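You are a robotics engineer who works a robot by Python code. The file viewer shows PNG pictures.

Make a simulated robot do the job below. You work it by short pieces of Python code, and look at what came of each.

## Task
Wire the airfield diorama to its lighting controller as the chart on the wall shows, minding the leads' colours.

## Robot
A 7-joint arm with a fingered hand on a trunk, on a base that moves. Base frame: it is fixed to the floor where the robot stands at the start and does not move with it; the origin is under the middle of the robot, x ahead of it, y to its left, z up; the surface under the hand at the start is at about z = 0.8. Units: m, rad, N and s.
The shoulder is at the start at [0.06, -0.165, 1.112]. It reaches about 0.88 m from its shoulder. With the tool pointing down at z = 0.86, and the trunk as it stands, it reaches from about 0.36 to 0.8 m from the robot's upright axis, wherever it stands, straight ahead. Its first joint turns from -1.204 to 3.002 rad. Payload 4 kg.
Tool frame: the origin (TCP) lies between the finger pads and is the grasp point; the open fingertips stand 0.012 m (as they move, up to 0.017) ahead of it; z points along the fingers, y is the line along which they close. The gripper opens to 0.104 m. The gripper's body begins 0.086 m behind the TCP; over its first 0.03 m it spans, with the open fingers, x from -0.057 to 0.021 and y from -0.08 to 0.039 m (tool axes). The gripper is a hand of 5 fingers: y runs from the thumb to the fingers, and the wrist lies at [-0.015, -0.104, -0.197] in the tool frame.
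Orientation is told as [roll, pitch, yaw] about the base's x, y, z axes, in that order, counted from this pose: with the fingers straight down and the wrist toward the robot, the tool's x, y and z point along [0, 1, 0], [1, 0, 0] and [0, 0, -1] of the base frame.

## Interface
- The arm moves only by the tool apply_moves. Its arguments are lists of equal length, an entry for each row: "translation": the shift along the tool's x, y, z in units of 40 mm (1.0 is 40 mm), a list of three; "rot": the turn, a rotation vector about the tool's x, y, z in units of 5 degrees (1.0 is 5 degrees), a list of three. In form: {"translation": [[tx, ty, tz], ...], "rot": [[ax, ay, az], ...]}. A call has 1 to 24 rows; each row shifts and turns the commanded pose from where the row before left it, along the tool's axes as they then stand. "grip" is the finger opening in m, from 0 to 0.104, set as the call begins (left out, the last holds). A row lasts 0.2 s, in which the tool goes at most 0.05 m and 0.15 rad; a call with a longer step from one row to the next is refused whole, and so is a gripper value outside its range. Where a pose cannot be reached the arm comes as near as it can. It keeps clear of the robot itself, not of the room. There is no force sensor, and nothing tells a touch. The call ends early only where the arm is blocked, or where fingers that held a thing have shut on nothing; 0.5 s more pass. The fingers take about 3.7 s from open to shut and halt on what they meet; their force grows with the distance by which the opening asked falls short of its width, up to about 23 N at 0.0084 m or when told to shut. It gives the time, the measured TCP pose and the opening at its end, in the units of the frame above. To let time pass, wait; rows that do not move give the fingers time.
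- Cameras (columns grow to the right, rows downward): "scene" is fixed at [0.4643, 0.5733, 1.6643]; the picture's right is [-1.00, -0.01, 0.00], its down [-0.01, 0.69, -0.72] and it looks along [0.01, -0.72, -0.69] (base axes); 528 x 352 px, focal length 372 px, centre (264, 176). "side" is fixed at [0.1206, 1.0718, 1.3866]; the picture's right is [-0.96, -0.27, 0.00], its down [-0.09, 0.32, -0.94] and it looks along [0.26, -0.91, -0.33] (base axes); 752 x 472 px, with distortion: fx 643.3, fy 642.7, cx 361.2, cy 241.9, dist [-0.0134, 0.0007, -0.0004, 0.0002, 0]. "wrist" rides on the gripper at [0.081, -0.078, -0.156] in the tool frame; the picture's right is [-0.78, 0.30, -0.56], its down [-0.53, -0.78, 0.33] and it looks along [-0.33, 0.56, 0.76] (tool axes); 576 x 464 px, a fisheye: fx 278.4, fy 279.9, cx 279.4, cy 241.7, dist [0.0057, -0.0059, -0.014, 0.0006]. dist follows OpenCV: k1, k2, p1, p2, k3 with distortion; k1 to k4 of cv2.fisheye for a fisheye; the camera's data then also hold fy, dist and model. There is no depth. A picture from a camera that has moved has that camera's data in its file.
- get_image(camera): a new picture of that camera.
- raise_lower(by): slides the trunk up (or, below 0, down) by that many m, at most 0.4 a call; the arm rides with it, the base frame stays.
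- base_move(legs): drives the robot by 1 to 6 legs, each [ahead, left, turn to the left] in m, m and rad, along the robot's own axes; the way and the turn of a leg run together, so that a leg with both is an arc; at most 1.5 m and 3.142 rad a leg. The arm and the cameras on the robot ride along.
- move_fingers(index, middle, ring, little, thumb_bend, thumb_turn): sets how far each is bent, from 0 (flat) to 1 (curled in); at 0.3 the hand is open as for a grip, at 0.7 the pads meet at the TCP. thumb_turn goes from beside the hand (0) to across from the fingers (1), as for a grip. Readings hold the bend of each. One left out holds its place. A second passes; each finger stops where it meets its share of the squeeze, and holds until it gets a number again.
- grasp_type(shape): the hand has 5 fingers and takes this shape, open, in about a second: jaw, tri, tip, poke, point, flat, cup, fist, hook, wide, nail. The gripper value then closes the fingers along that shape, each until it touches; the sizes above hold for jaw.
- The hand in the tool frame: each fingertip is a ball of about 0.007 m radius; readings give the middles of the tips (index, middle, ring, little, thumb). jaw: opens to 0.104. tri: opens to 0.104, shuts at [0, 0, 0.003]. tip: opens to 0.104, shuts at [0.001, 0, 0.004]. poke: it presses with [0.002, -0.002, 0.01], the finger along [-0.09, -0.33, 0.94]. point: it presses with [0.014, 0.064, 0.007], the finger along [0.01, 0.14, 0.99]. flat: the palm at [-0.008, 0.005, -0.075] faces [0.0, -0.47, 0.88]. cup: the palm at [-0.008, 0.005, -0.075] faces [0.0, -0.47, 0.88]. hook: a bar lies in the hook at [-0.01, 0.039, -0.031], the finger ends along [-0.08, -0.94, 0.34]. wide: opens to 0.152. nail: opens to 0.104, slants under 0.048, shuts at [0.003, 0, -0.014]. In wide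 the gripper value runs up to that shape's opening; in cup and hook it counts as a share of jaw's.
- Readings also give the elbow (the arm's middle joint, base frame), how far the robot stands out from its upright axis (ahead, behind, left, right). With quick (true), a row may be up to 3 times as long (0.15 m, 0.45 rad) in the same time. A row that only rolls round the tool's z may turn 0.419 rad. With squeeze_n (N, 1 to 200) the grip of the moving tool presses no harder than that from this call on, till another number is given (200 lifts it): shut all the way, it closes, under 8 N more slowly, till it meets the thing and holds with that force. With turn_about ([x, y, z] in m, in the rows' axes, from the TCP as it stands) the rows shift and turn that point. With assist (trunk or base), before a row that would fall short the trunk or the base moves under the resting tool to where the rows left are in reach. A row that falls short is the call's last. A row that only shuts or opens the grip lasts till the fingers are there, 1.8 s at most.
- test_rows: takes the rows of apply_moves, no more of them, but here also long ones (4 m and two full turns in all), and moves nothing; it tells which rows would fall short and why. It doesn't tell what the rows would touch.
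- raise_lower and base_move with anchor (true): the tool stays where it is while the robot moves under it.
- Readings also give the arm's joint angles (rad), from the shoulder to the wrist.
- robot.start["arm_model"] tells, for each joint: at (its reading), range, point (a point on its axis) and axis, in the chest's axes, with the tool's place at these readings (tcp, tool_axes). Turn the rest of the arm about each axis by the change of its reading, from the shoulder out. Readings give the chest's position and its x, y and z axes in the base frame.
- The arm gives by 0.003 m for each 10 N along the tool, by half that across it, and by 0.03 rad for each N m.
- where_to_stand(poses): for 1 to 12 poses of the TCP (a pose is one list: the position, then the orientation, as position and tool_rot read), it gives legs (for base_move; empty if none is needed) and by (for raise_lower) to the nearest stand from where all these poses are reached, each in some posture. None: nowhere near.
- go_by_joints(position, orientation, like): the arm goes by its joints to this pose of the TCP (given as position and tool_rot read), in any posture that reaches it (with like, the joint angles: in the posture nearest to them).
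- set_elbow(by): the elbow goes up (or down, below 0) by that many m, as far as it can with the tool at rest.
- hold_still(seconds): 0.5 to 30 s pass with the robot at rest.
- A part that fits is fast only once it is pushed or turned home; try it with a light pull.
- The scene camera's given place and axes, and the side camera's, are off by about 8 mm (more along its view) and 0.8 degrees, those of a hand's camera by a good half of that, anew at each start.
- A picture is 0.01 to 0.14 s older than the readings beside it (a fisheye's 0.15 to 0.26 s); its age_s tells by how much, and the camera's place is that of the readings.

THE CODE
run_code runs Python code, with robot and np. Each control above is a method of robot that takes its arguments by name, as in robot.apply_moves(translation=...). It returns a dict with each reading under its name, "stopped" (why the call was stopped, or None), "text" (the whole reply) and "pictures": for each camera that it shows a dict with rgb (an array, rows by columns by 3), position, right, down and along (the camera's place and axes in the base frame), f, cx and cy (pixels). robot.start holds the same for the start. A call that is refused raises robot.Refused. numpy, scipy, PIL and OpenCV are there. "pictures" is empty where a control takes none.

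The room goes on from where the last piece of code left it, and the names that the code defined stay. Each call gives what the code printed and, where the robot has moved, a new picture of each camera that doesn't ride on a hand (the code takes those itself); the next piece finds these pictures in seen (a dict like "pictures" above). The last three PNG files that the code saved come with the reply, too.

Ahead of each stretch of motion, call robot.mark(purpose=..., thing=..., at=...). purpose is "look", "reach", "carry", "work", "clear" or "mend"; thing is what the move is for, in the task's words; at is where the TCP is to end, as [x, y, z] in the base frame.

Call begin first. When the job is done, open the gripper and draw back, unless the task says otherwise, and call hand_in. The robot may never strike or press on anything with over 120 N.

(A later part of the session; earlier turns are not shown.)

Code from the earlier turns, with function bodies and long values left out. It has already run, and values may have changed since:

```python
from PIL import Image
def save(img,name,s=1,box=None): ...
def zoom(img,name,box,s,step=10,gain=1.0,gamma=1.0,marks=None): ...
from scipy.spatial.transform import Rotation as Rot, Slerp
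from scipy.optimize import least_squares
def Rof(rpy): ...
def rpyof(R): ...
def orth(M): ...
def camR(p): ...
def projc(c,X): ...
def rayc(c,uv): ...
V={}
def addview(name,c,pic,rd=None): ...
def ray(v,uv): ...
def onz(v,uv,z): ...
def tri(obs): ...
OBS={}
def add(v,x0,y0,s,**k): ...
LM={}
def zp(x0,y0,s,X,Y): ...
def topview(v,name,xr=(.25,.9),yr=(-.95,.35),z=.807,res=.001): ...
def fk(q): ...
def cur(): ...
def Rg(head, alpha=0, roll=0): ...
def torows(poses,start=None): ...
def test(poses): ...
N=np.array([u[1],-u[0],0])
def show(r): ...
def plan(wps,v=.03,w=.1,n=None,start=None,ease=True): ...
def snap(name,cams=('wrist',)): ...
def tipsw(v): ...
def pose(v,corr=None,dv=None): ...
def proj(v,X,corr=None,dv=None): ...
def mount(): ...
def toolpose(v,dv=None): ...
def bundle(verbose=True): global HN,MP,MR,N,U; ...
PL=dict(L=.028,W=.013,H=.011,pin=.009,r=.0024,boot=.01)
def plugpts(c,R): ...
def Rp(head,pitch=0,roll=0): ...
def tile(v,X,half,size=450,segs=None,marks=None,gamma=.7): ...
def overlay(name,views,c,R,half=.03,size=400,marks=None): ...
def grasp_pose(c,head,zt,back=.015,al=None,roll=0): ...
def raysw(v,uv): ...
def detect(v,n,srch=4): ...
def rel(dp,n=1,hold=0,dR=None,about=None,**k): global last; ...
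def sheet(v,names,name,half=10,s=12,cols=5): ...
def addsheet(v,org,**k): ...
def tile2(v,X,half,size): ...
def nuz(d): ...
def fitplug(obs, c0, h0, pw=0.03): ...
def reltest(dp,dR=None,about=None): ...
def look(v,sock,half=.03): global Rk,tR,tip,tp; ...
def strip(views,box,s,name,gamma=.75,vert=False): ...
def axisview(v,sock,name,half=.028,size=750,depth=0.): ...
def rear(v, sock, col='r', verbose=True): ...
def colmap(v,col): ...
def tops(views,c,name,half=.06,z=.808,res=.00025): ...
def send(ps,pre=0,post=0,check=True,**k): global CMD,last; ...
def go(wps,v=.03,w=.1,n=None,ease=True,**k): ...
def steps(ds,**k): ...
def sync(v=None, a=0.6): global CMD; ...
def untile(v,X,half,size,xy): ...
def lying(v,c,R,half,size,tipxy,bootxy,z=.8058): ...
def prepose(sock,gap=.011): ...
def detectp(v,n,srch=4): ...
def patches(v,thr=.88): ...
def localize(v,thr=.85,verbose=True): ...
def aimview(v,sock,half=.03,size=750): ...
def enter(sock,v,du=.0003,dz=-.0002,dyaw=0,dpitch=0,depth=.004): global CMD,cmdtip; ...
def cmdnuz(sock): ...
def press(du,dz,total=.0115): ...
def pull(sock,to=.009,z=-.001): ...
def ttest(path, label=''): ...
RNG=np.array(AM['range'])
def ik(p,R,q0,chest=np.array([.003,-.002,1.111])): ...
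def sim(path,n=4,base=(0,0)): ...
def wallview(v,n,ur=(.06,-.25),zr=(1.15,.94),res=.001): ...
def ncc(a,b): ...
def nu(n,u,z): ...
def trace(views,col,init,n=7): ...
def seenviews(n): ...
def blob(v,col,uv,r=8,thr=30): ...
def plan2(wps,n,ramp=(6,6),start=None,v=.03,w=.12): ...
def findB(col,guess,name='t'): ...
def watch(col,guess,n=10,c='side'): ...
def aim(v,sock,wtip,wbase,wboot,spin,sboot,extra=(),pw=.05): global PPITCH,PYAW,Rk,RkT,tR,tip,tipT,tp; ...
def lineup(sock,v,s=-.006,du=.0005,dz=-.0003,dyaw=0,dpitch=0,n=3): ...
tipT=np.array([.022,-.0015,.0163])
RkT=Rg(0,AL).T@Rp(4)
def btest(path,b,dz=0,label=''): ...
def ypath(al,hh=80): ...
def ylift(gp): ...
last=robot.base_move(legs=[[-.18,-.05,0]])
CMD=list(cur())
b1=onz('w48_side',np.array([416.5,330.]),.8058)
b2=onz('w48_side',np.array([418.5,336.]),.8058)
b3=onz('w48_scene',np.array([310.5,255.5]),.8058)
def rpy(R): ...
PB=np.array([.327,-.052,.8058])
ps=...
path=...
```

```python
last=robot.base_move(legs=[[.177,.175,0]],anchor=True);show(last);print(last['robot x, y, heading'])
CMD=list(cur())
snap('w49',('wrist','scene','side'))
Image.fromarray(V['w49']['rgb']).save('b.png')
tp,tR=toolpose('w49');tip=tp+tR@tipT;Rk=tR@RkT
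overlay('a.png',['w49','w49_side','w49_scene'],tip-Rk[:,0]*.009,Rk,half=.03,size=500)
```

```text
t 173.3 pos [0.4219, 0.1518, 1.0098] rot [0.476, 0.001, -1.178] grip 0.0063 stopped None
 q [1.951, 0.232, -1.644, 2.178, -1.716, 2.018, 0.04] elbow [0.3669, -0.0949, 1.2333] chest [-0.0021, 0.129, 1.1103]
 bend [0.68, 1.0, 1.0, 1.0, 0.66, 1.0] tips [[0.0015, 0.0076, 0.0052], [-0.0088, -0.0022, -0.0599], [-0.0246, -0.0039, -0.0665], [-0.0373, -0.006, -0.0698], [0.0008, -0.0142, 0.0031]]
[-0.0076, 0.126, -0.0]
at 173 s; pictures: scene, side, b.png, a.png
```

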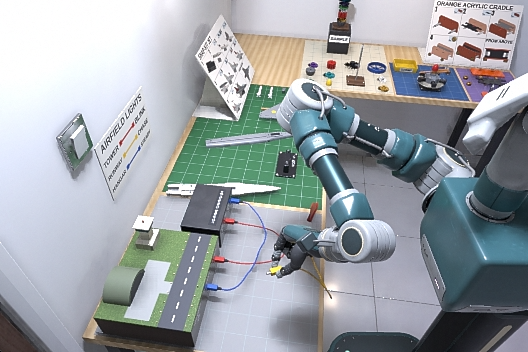

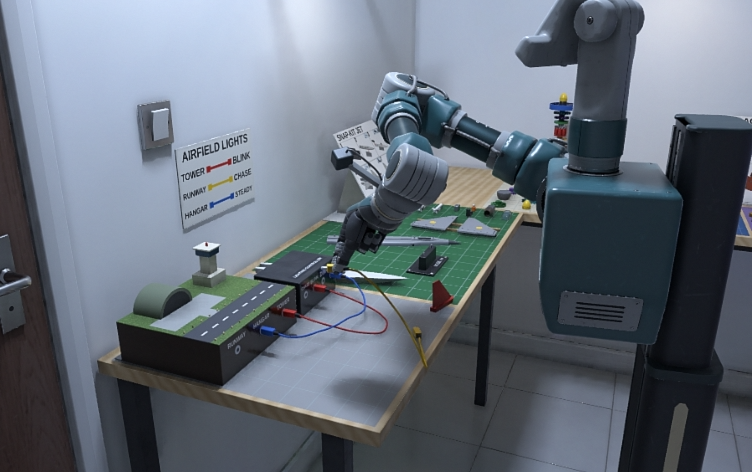

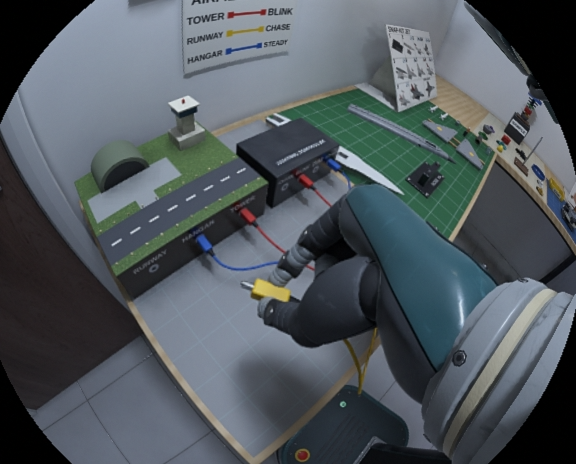

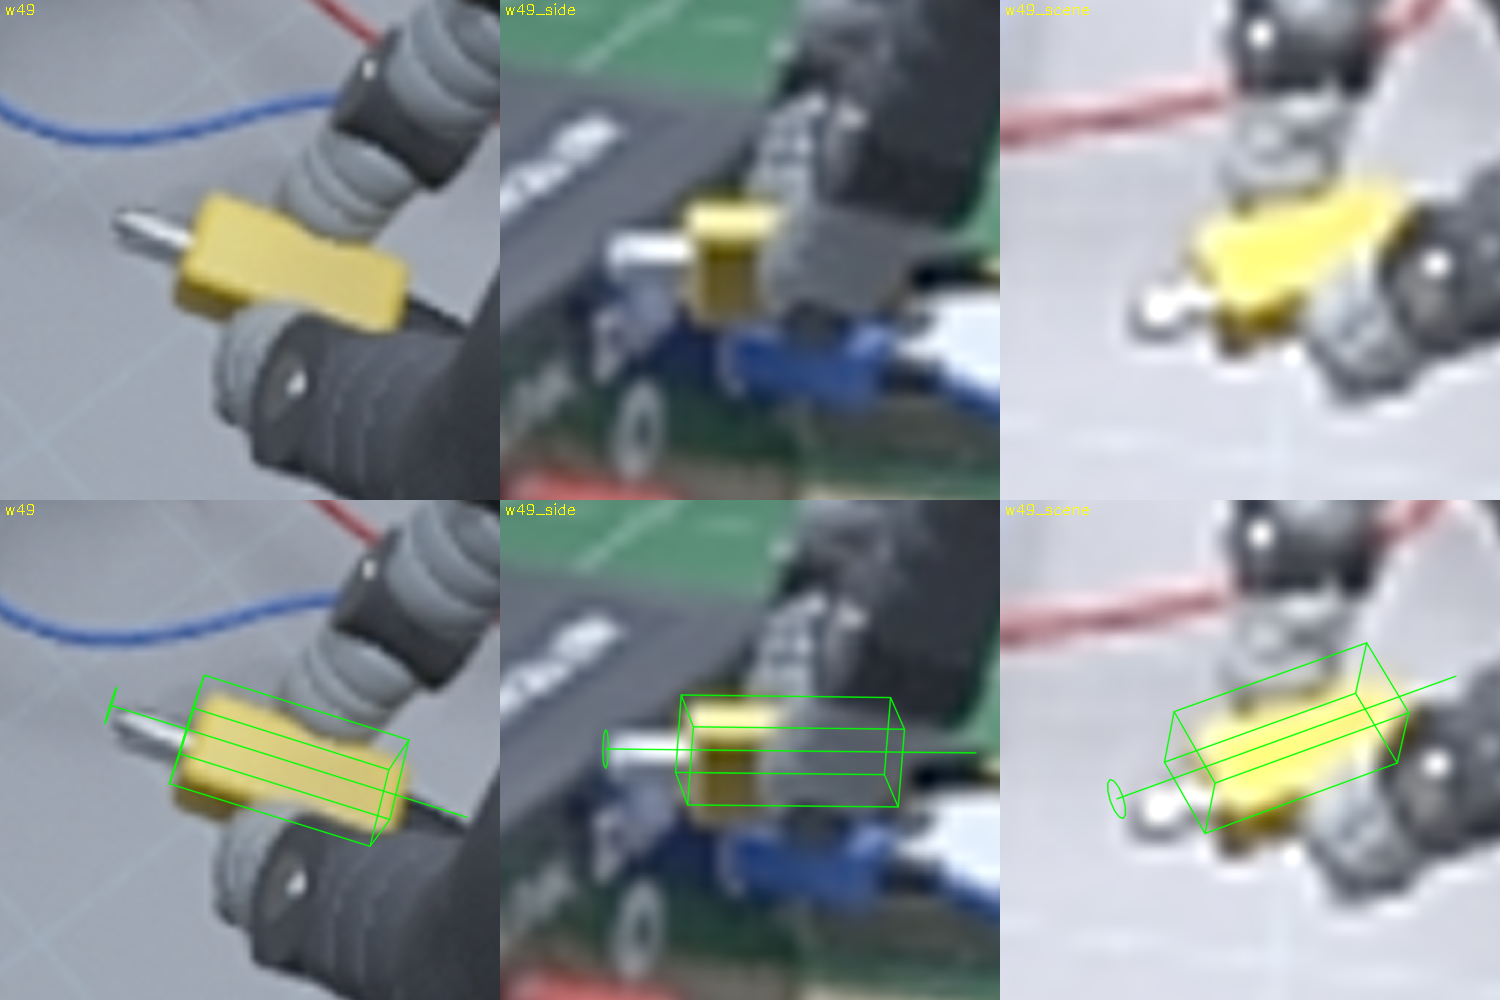

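```python
pp=prepose('RUNWAY')
send(plan2([(np.array([.495,.19,.905]),Rg(3,24)),prepose('RUNWAY',.027),pp],15,ramp=(2,5)))
look('w50','RUNWAY')
import shutil;shutil.copy('a.png','b.png')
ut=aimview('w50','RUNWAY',.035)
Image.fromarray(V['w50']['rgb']).save('c.png')
```

```text
t 177.2 pos [0.558, 0.1877, 0.8513] rot [0.382, -0.002, -1.771] grip 0.0063 stopped None
 q [1.543, -0.079, -1.782, 1.241, -1.902, 2.007, 0.031] elbow [0.3918, 0.0099, 1.0942] chest [-0.0017, 0.1273, 1.108]
 bend [0.68, 1.0, 1.0, 1.0, 0.66, 1.0] tips [[0.0021, 0.0076, 0.0038], [-0.0088, -0.0022, -0.0599], [-0.0246, -0.0039, -0.0665], [-0.0373, -0.006, -0.0698], [0.0008, -0.0142, 0.0031]]
 rows 15 meas-cmd NUZ [-0.5   0.24  0.24] deg [-0.09  0.13  0.04]
w50 ['T1', 'T3', 'T4', 'd1', 'd2', 'd3', 'd4', 'd5', 'd6', 'd7', 'd8'] max res px 0.25 tool [0.5582 0.1885 0.8515] read [0.558  0.1877 0.8513] tool-cmd [-0.4   1.05  0.41]
tip if rigid [-11.42   1.04   0.31] axis [999.99   0.34  -3.57]
at 177 s; pictures: scene, side, b.png, a.png, c.png
```

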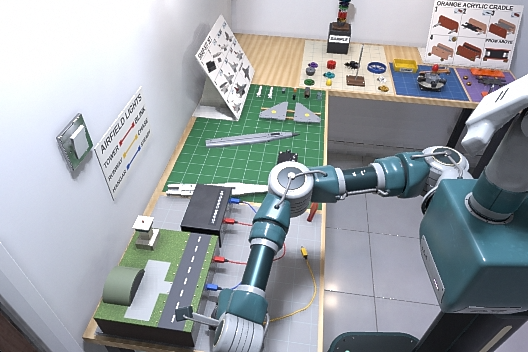

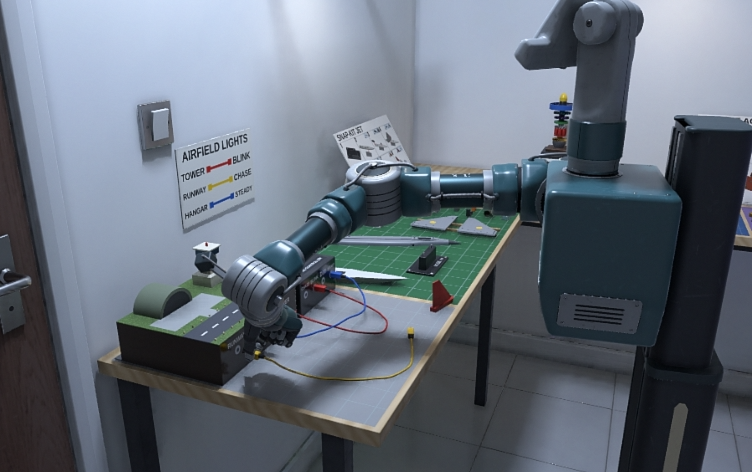

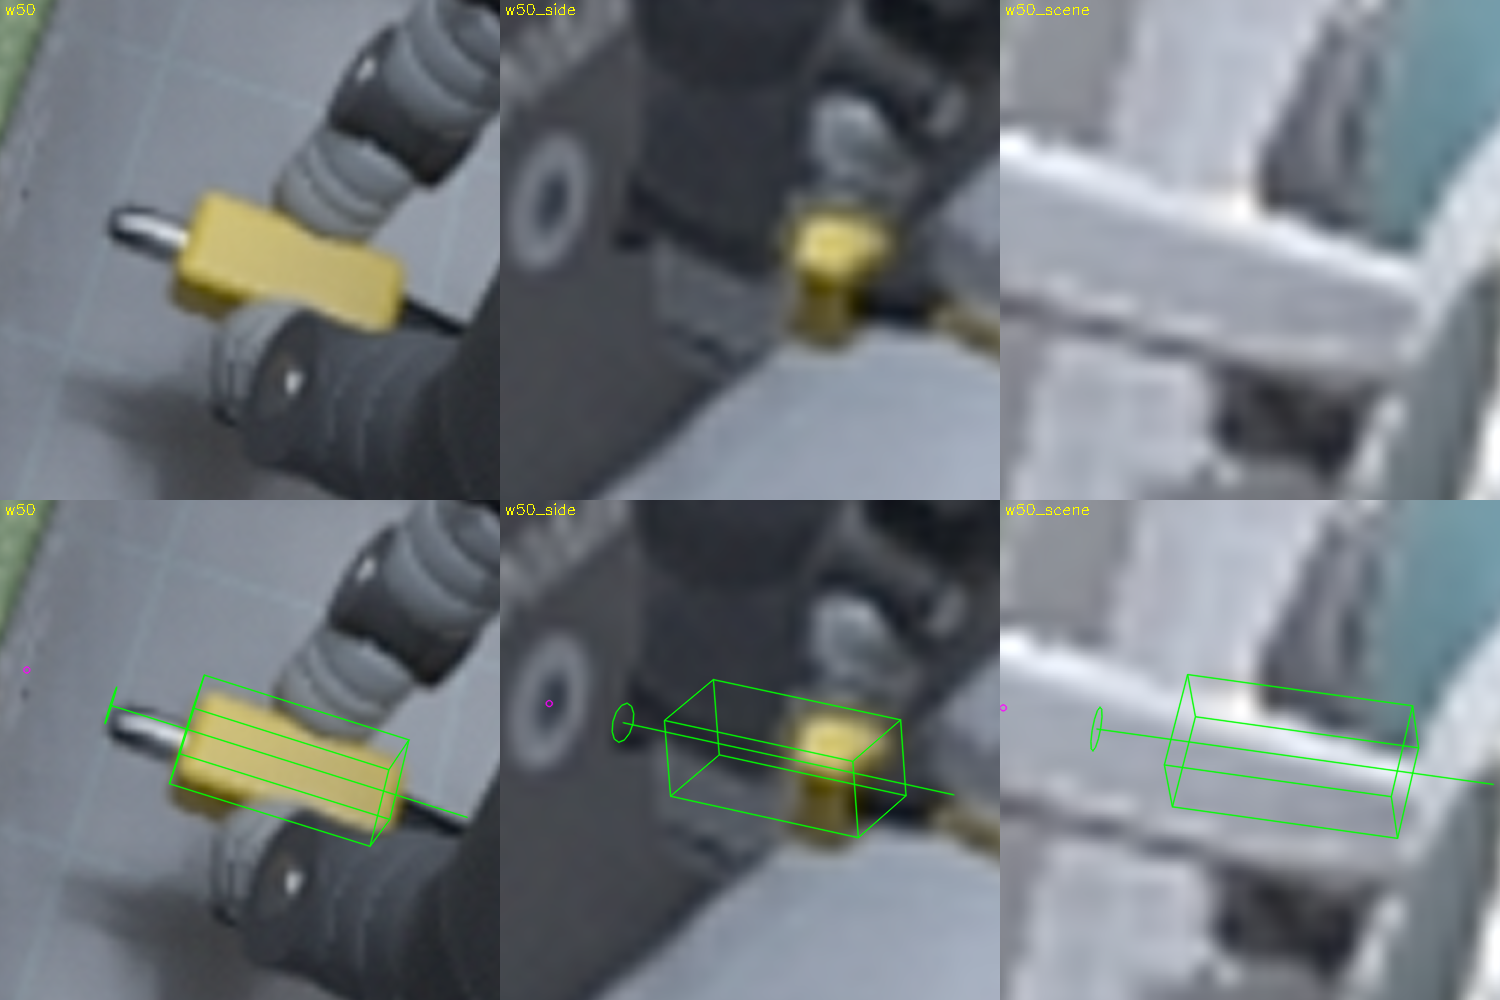

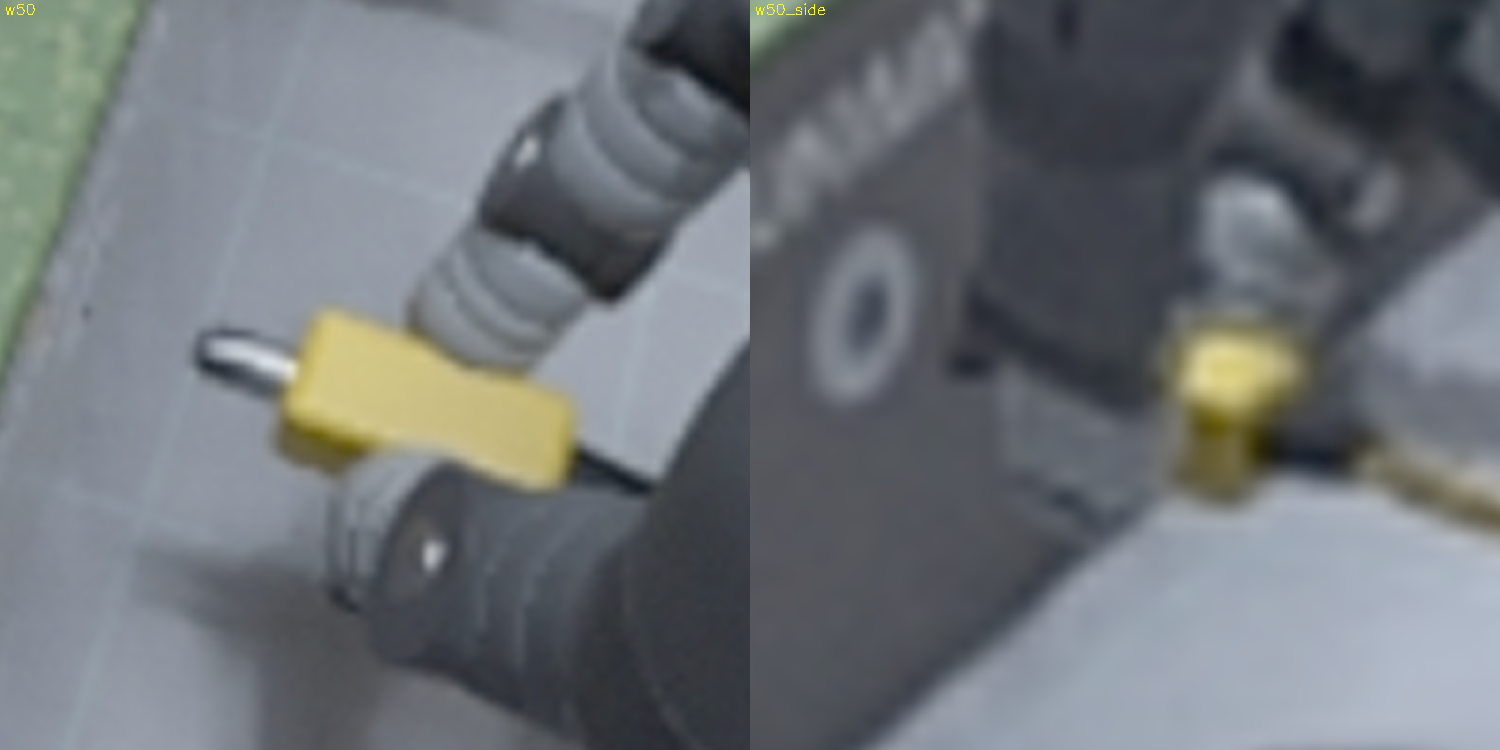

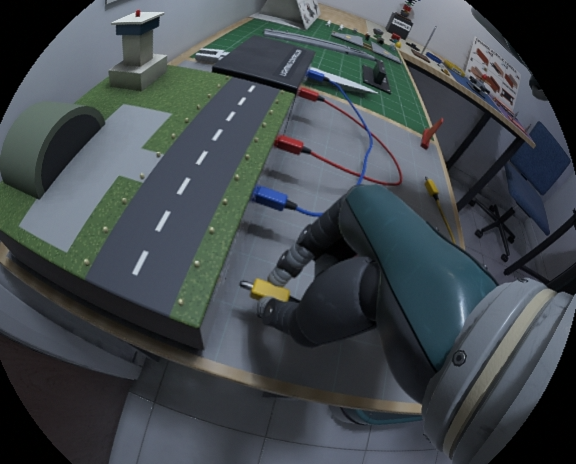

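```python
for v in('w48','w49'):
    localize(v)
    if v in OBS['RUNWAY']: print(v,'RUNWAY res',OBS['RUNWAY'][v]-proj(v,LM['RUNWAY'])[0])
for v,uv in OBS['RUNWAY'].items():
    p,d=ray(v,uv);s=(LM['RUNWAY']-p)@N/(d@N);print(v,(np.array(uv)-proj(v,LM['RUNWAY'])[0]).round(2),nuz(p+s*d-LM['RUNWAY']))
def Xof(v):
    p,R=toolpose(v);return p+R@(tipT-RkT[:,0]*.022)
Image.fromarray(np.vstack([np.hstack([tile(v+s,Xof(v),.035,600,gamma=.8) for s in('_side','_scene')]) for v in('w48','w49')])).save('b.png')
```

```text
w48 ['T4', 'RUNWAY', 'CHASE', 'DIM', 'd1', 'd2', 'd3', 'd4', 'd5', 'd6', 'd7', 'd8'] max res px 0.23 tool [0.4226 0.1496 1.0111] read [0.4229 0.1481 1.0117] tool-cmd [-129.74  -55.19  160.05]
w48 RUNWAY res [0.0034 0.0161]
w49 ['RUNWAY', 'CHASE', 'DIM', 'd1', 'd2', 'd3', 'd4', 'd5', 'd6', 'd7', 'd8'] max res px 0.2 tool [0.4211 0.152  1.0101] read [0.4219 0.1518 1.0098] tool-cmd [-131.61  -53.01  159.01]
w49 RUNWAY res [-0.0282 -0.038 ]
side [-0.09 -0.21] [0.   0.2  0.52]
w0 [0.13 0.16] [-0.   -0.35 -0.14]
w1 [-0.12 -0.07] [0.   0.16 0.04]
w2 [-0.05  0.07] [-0.    0.04 -0.1 ]
w36 [-0.09  0.04] [-0.    0.08 -0.07]
w37 [0.04 0.02] [-0.   -0.04 -0.02]
w44 [ 0.42 -0.02] [ 0.   -1.92 -0.09]
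w48 [0.   0.02] [ 0.    0.01 -0.04]
w49 [-0.03 -0.04] [0.   0.01 0.13]
at 177 s; pictures: b.png
```

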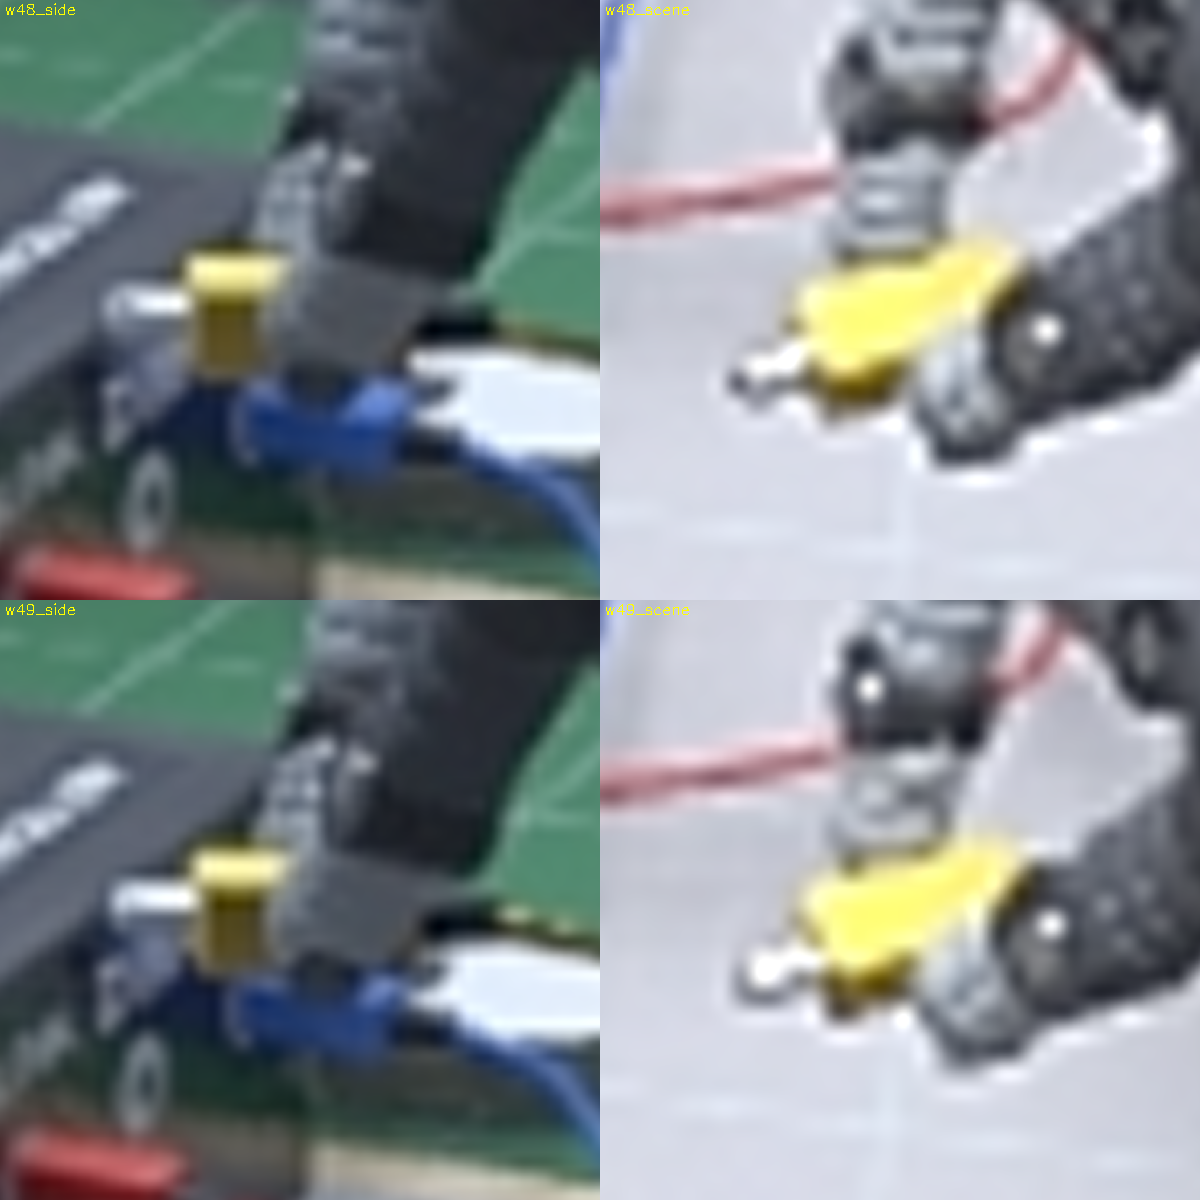

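```python
def fitT(obs,pw=.02):
    # obs: (tool view, camera view, s, uv, sigma)
    def f(x):
        Rk=RkT@Rp(x[3]*1e3,x[4]*1e3);r=[]
        for tv,v,s,uv,sg in obs:
            p,R=toolpose(tv);c=p+R@x[:3];d=R@Rk[:,0]
            if isinstance(s,tuple):
                a,b=proj(v,np.array([c+d*(s[0]-.003),c+d*(s[0]+.003)]));t=(b-a)/np.linalg.norm(b-a);e=uv-a;r.append([(t[0]*e[1]-t[1]*e[0])/sg])
            else: r.append((proj(v,c+d*s)[0]-uv)/sg)
        r.append([x[4]*1e3*pw]);return np.concatenate(r)
    s=least_squares(f,np.r_[tipT-RkT[:,0]*PL['pin'],0,0],x_scale=.001);x=s.x
    print('res',s.fun.round(1),'sd',np.sqrt(np.diag(np.linalg.inv(s.jac.T@s.jac)))*1e3,'dyaw,dpitch',x[3:]*1e3)
    Rk=RkT@Rp(x[3]*1e3,x[4]*1e3);return x[:3]+Rk[:,0]*PL['pin'],Rk
u2=lambda v,s,xy:untile(v+s,Xof(v),.035,600,xy)
obs=[('w50','w50',PL['pin'],ut('w50',(194,350)),.4),('w50','w50',(.001,),ut('w50',(282,375)),.3),('w50','w50',(-.031,),ut('w50',(620,479)),.4),
 ('w50','w50_side',(-.032,),ut('w50_side',(1325-750,450)),.3),('w50','w50_side',(-.022,),ut('w50_side',(1232-750,414)),.3),
 ('w48','w48_side',(-.004,),u2('w48','_side',(225,315)),.3),('w48','w48_side',(-.032,),u2('w48','_side',(470,326)),.35),
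 ('w49','w49_side',(-.004,),u2('w49','_side',(230,313)),.3),('w49','w49_side',(-.032,),u2('w49','_side',(472,325)),.35),
 ('w48','w48_scene',(.005,),u2('w48','_scene',(168,376)),.4),('w49','w49_scene',(.005,),u2('w49','_scene',(168,373)),.4)]
tN,RN=fitT(obs)
tp,tR=toolpose('w50');print('tip',nuz(tp+tR@tN-LM['RUNWAY']),'axis',nuz((tR@RN)[:,0]),tN,PL)
print(last['joint angles'])
```

```text
res [ 0.1 -0.3  0.7 -0.4 -0.2  2.1 -0.5 -0.5  0.1 -0.3 -1.2 -0.7  0.1] sd [0.3069 0.2857 0.4817 0.8617 1.2906] dyaw,dpitch [1.7847 2.6413]
tip [-11.34   3.07  -0.17] axis [998.6   31.55  42.45] [ 0.0218 -0.0035  0.0167] {'L': 0.0255, 'W': 0.0105, 'H': 0.01, 'pin': 0.0095, 'r': 0.0023, 'boot': 0.01}
[1.543, -0.079, -1.782, 1.241, -1.902, 2.007, 0.031]
at 177 s; pictures: none, as the robot has not moved
```

```python
tipT,RkT=tN,RN
lineup('RUNWAY','w50',s=-.005,du=.0004,dz=0,dyaw=-1.8,dpitch=-2.2,n=3)
look('w51','RUNWAY')
shutil.copy('a.png','b.png')
ut=aimview('w51','RUNWAY',.035)
```

```text
axis after [999.99   0.15   4.07]
t 178.1 pos [0.5626, 0.1853, 0.8513] rot [0.348, -0.004, -1.806] grip 0.0062 stopped None
 q [1.541, -0.089, -1.772, 1.178, -1.88, 2.014, 0.002] elbow [0.3902, 0.0147, 1.0939] chest [-0.0016, 0.1274, 1.108]
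 bend [0.69, 1.0, 1.0, 1.0, 0.66, 1.0] tips [[0.001, 0.0082, 0.0042], [-0.0088, -0.0022, -0.0599], [-0.0246, -0.0039, -0.0665], [-0.0373, -0.006, -0.0698], [0.0008, -0.0131, 0.0031]]
 rows 3 meas-cmd NUZ [-1.83 -0.75 -1.36] deg [ 0.01 -0.34 -0.19]
w51 ['T1', 'T3', 'T4', 'd1', 'd2', 'd3', 'd4', 'd5', 'd6', 'd7', 'd8'] max res px 0.42 tool [0.5629 0.187  0.8509] read [0.5626 0.1853 0.8513] tool-cmd [-1.76  0.99 -1.76]
tip if rigid [-6.71  1.42 -1.58] axis [999.94   0.69  10.78]
at 178 s; pictures: scene, side, b.png, a.png
```

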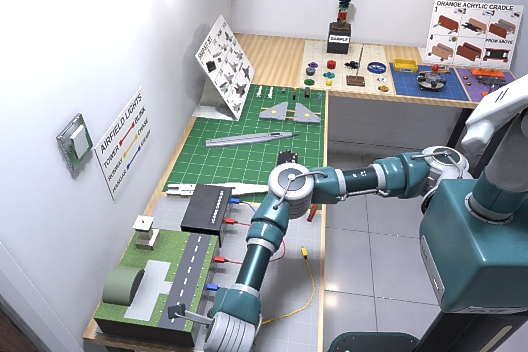

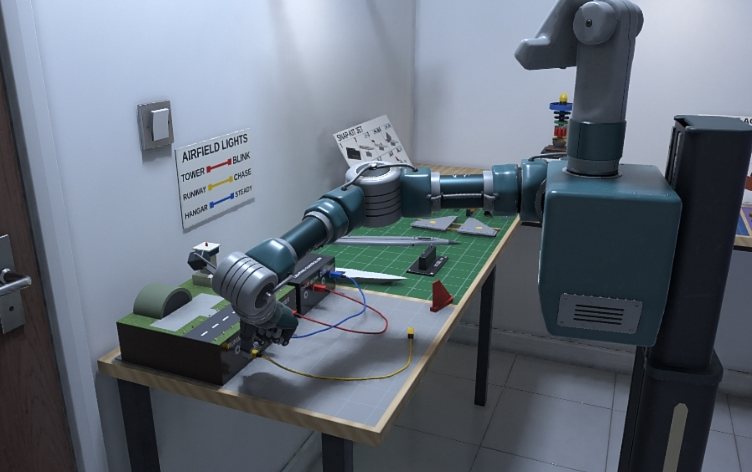

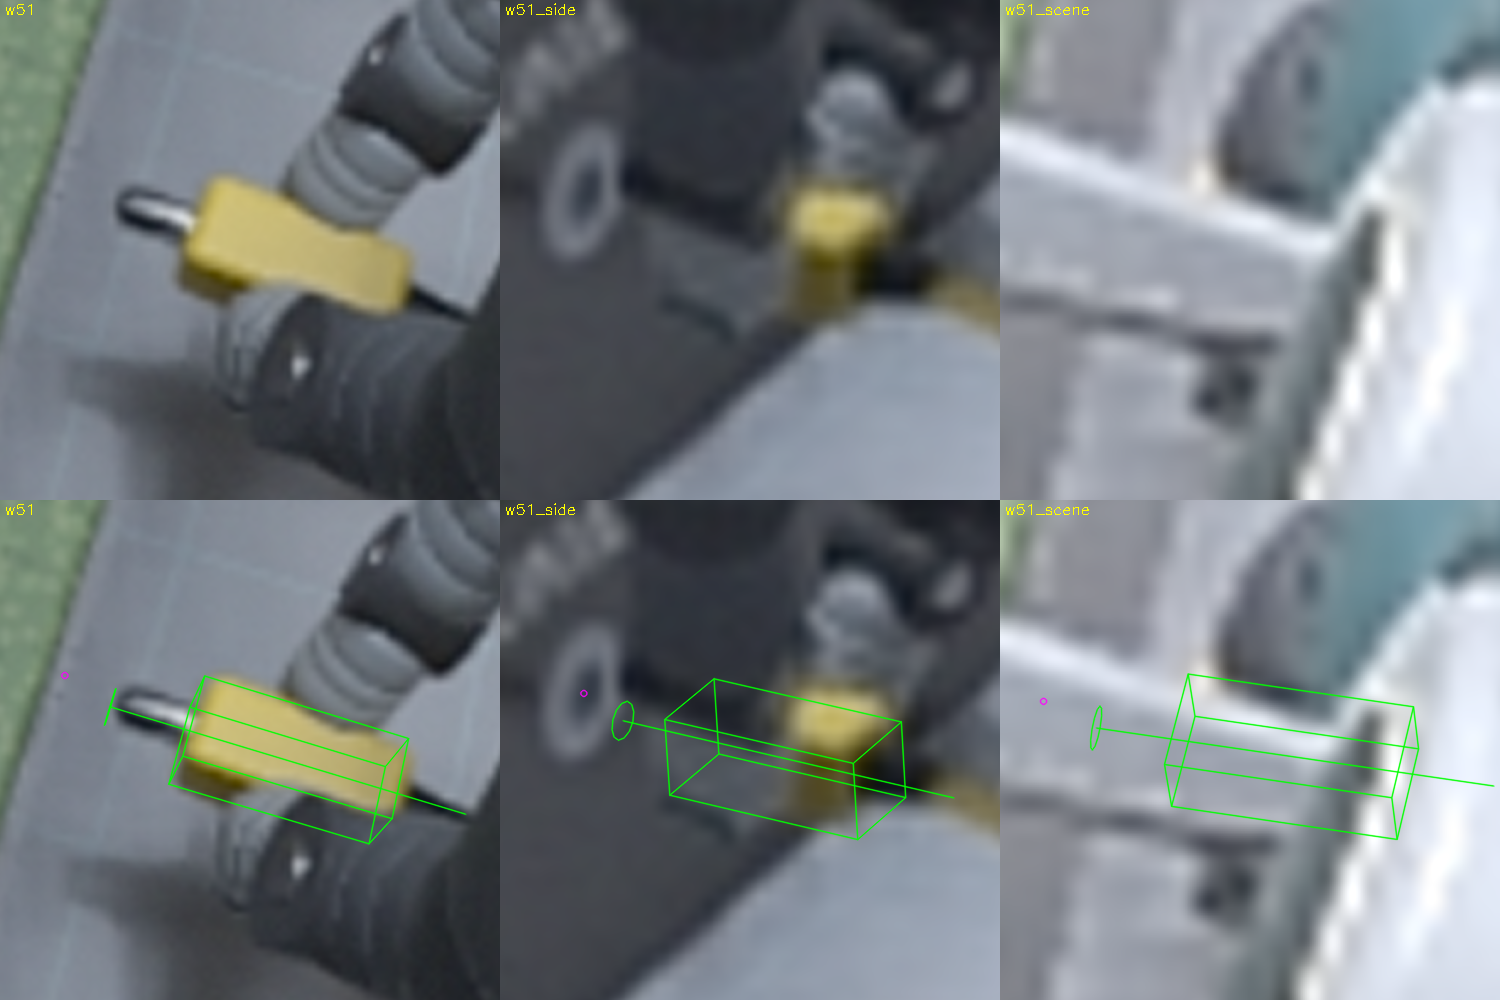

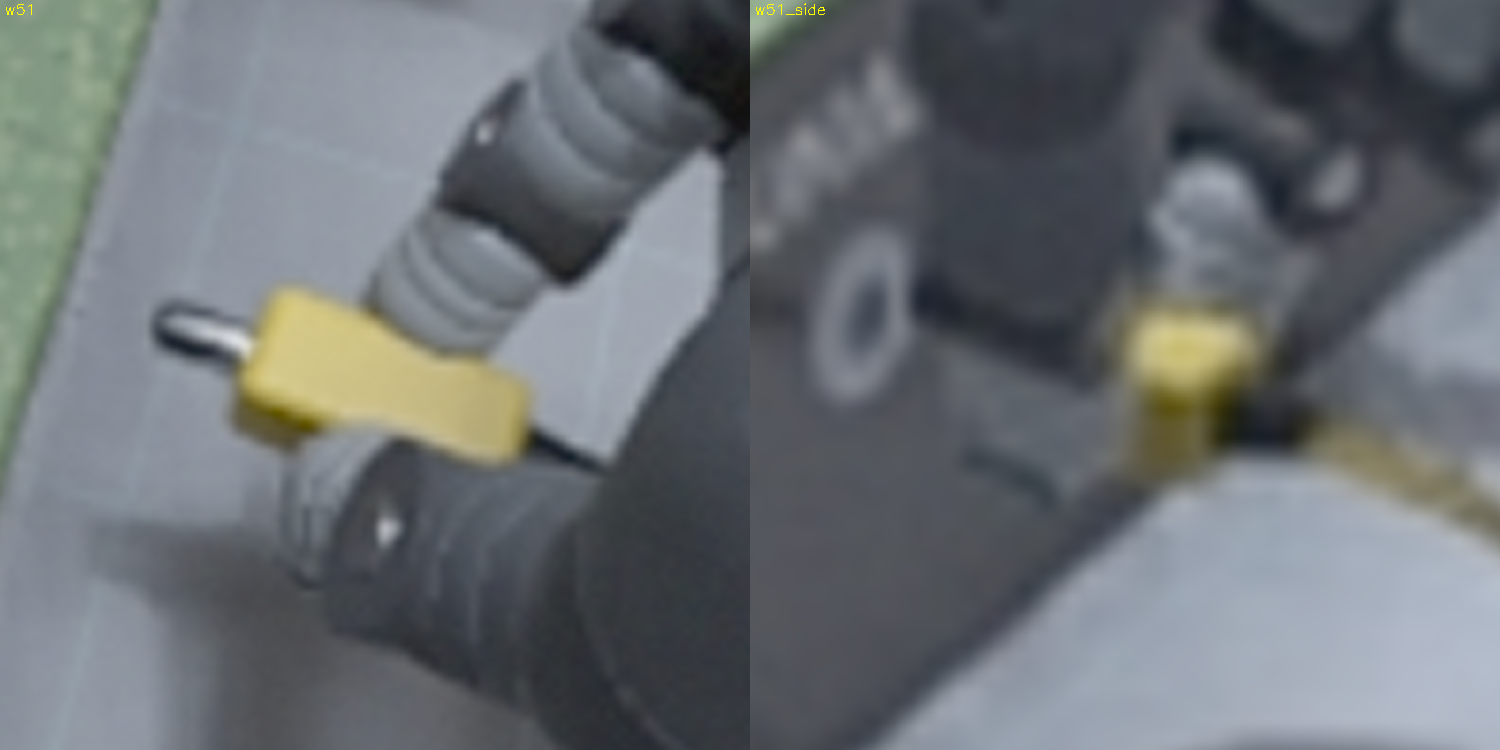

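```python
look('w52','RUNWAY')
r=robot.get_image(camera='wrist');print(r['text'][:600])
T,W=torows([(CMD[0]+N*s,CMD[1]) for s in(.005,.01,.016,.022)],tuple(CMD));print(robot.test_rows(translation=T,rot=W)['text'])
```

```text
w52 ['T1', 'T3', 'T4', 'd1', 'd2', 'd3', 'd4', 'd5', 'd6', 'd7', 'd8'] max res px 0.42 tool [0.5629 0.187  0.8509] read [0.5626 0.1853 0.8513] tool-cmd [-1.76  1.   -1.75]
tip if rigid [-6.71  1.43 -1.57] axis [999.94   0.68  10.78]
taken
every row is in reach
fingertips at the last pose, as now bent (base frame): [[0.586, 0.175, 0.849], [0.558, 0.192, 0.905], [0.542, 0.198, 0.906], [0.53, 0.203, 0.906], [0.59, 0.195, 0.85]]
at 178 s; pictures: scene, side, a.png
```

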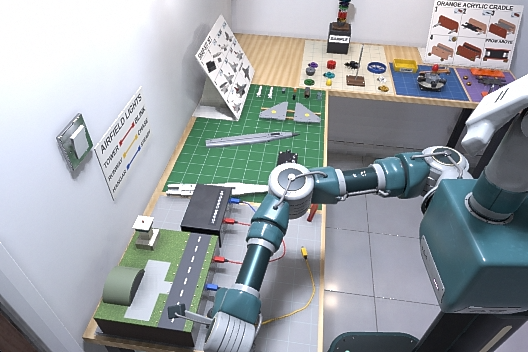

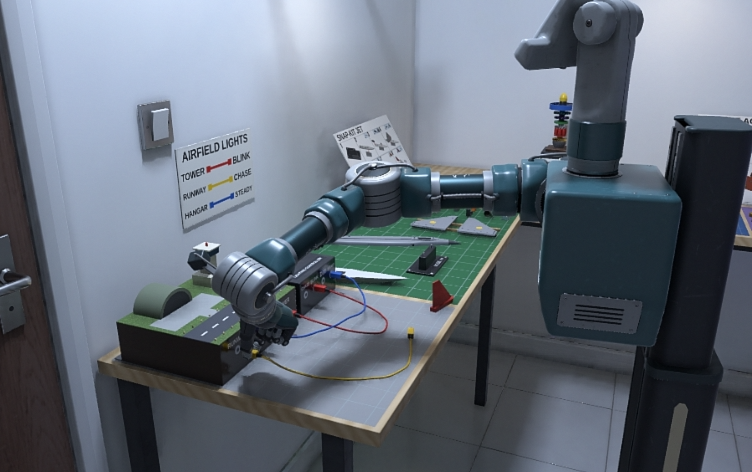

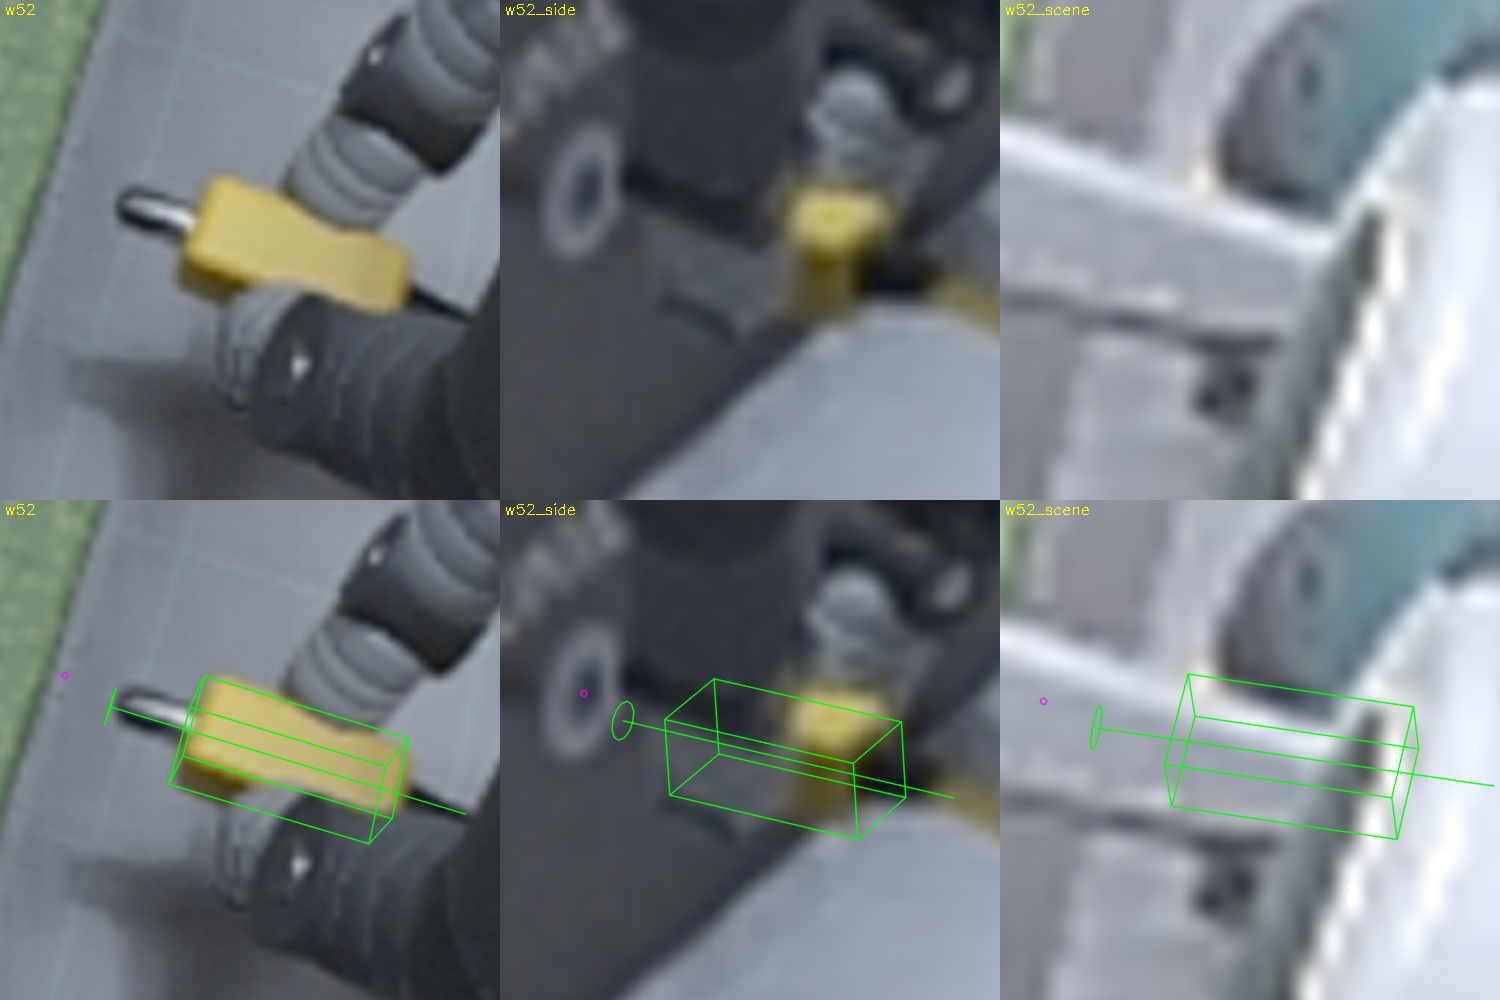

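```python
ut=aimview('w51','RUNWAY',.035)
obs=[('w51','w51',PL['pin'],ut('w51',(152,320)),.4),('w51','w51',(.001,),ut('w51',(236,346)),.3),('w51','w51',(-.031,),ut('w51',(575,455)),.4),
 ('w51','w51_side',(-.032,),ut('w51_side',(1275-750,423)),.35),('w51','w51_side',(-.022,),ut('w51_side',(1182-750,393)),.3)]
tN,RN=fitT(obs,pw=1.0)
tp,tR=toolpose('w51');print('tip',nuz(tp+tR@tN-LM['RUNWAY']),'axis',nuz((tR@RN)[:,0]),tN,tipT)
overlay('a.png',['w51','w51_side'],tp+tR@(tN-RN[:,0]*PL['pin']),tR@RN,half=.03,size=600,marks=[LM['RUNWAY']])
```

```text
res [ 0.1 -0.4  0.3 -0.  -0.6  0.5  0.1] sd [0.3604 0.3895 0.7609 0.699  0.9912] dyaw,dpitch [-1.0241  0.1061]
tip [-6.74  1.5   0.81] axis [999.77 -17.19  12.62] [ 0.0225 -0.0036  0.0145] [ 0.0218 -0.0035  0.0167]
at 178 s; pictures: a.png
```

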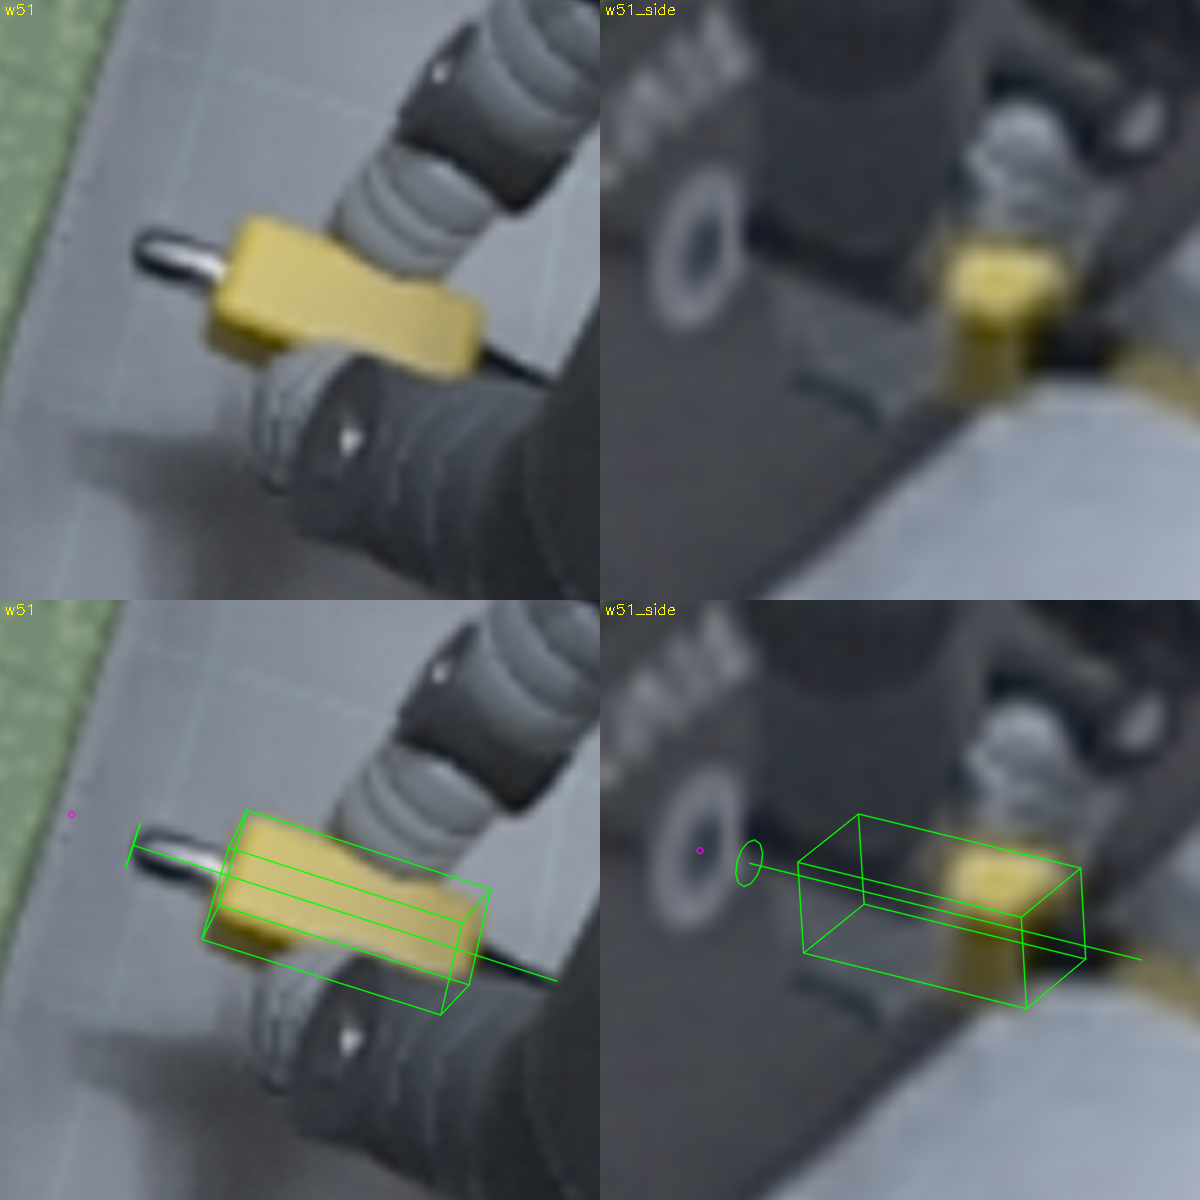

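```python
tipT=.75*tN+.25*tipT;RkT=RN
enter('RUNWAY','w51',du=.0002,dz=0,dyaw=.4,dpitch=-.3)
look('w53','RUNWAY');axisview('w53','RUNWAY','b.png',depth=.0055);rear('w53','RUNWAY','y');print(cmdnuz('RUNWAY'))
```

```text
t 179.8 pos [0.5726, 0.1828, 0.8539] rot [0.339, -0.009, -1.798] grip 0.0064 stopped None
 q [1.545, -0.094, -1.778, 1.133, -1.887, 1.998, -0.051] elbow [0.389, 0.0131, 1.095] chest [-0.0024, 0.1288, 1.1084]
 bend [0.69, 1.0, 1.0, 1.0, 0.67, 1.0] tips [[0.0081, 0.0083, 0.0039], [-0.0088, -0.0022, -0.0599], [-0.0246, -0.0039, -0.0665], [-0.0373, -0.006, -0.0698], [-0.0003, -0.0121, 0.0034]]
 rows 6 meas-cmd NUZ [-0.6  -1.46  3.07] deg [-0.24  0.32 -0.17]
w53 ['T1', 'T3', 'T4', 'd1', 'd2', 'd3', 'd4', 'd5', 'd6', 'd7', 'd8'] max res px 0.21 tool [0.573  0.1833 0.8523] read [0.5726 0.1828 0.8539] tool-cmd [-0.27 -0.94  1.5 ]
tip if rigid [ 3.7  -0.84  1.37] axis [999.91 -13.17   2.61]
w53 rear edge mm [32.4 32.4 32.4 32.3 31.9]
[4.  0.2 0. ]
at 180 s; pictures: scene, side, a.png, b.png
```

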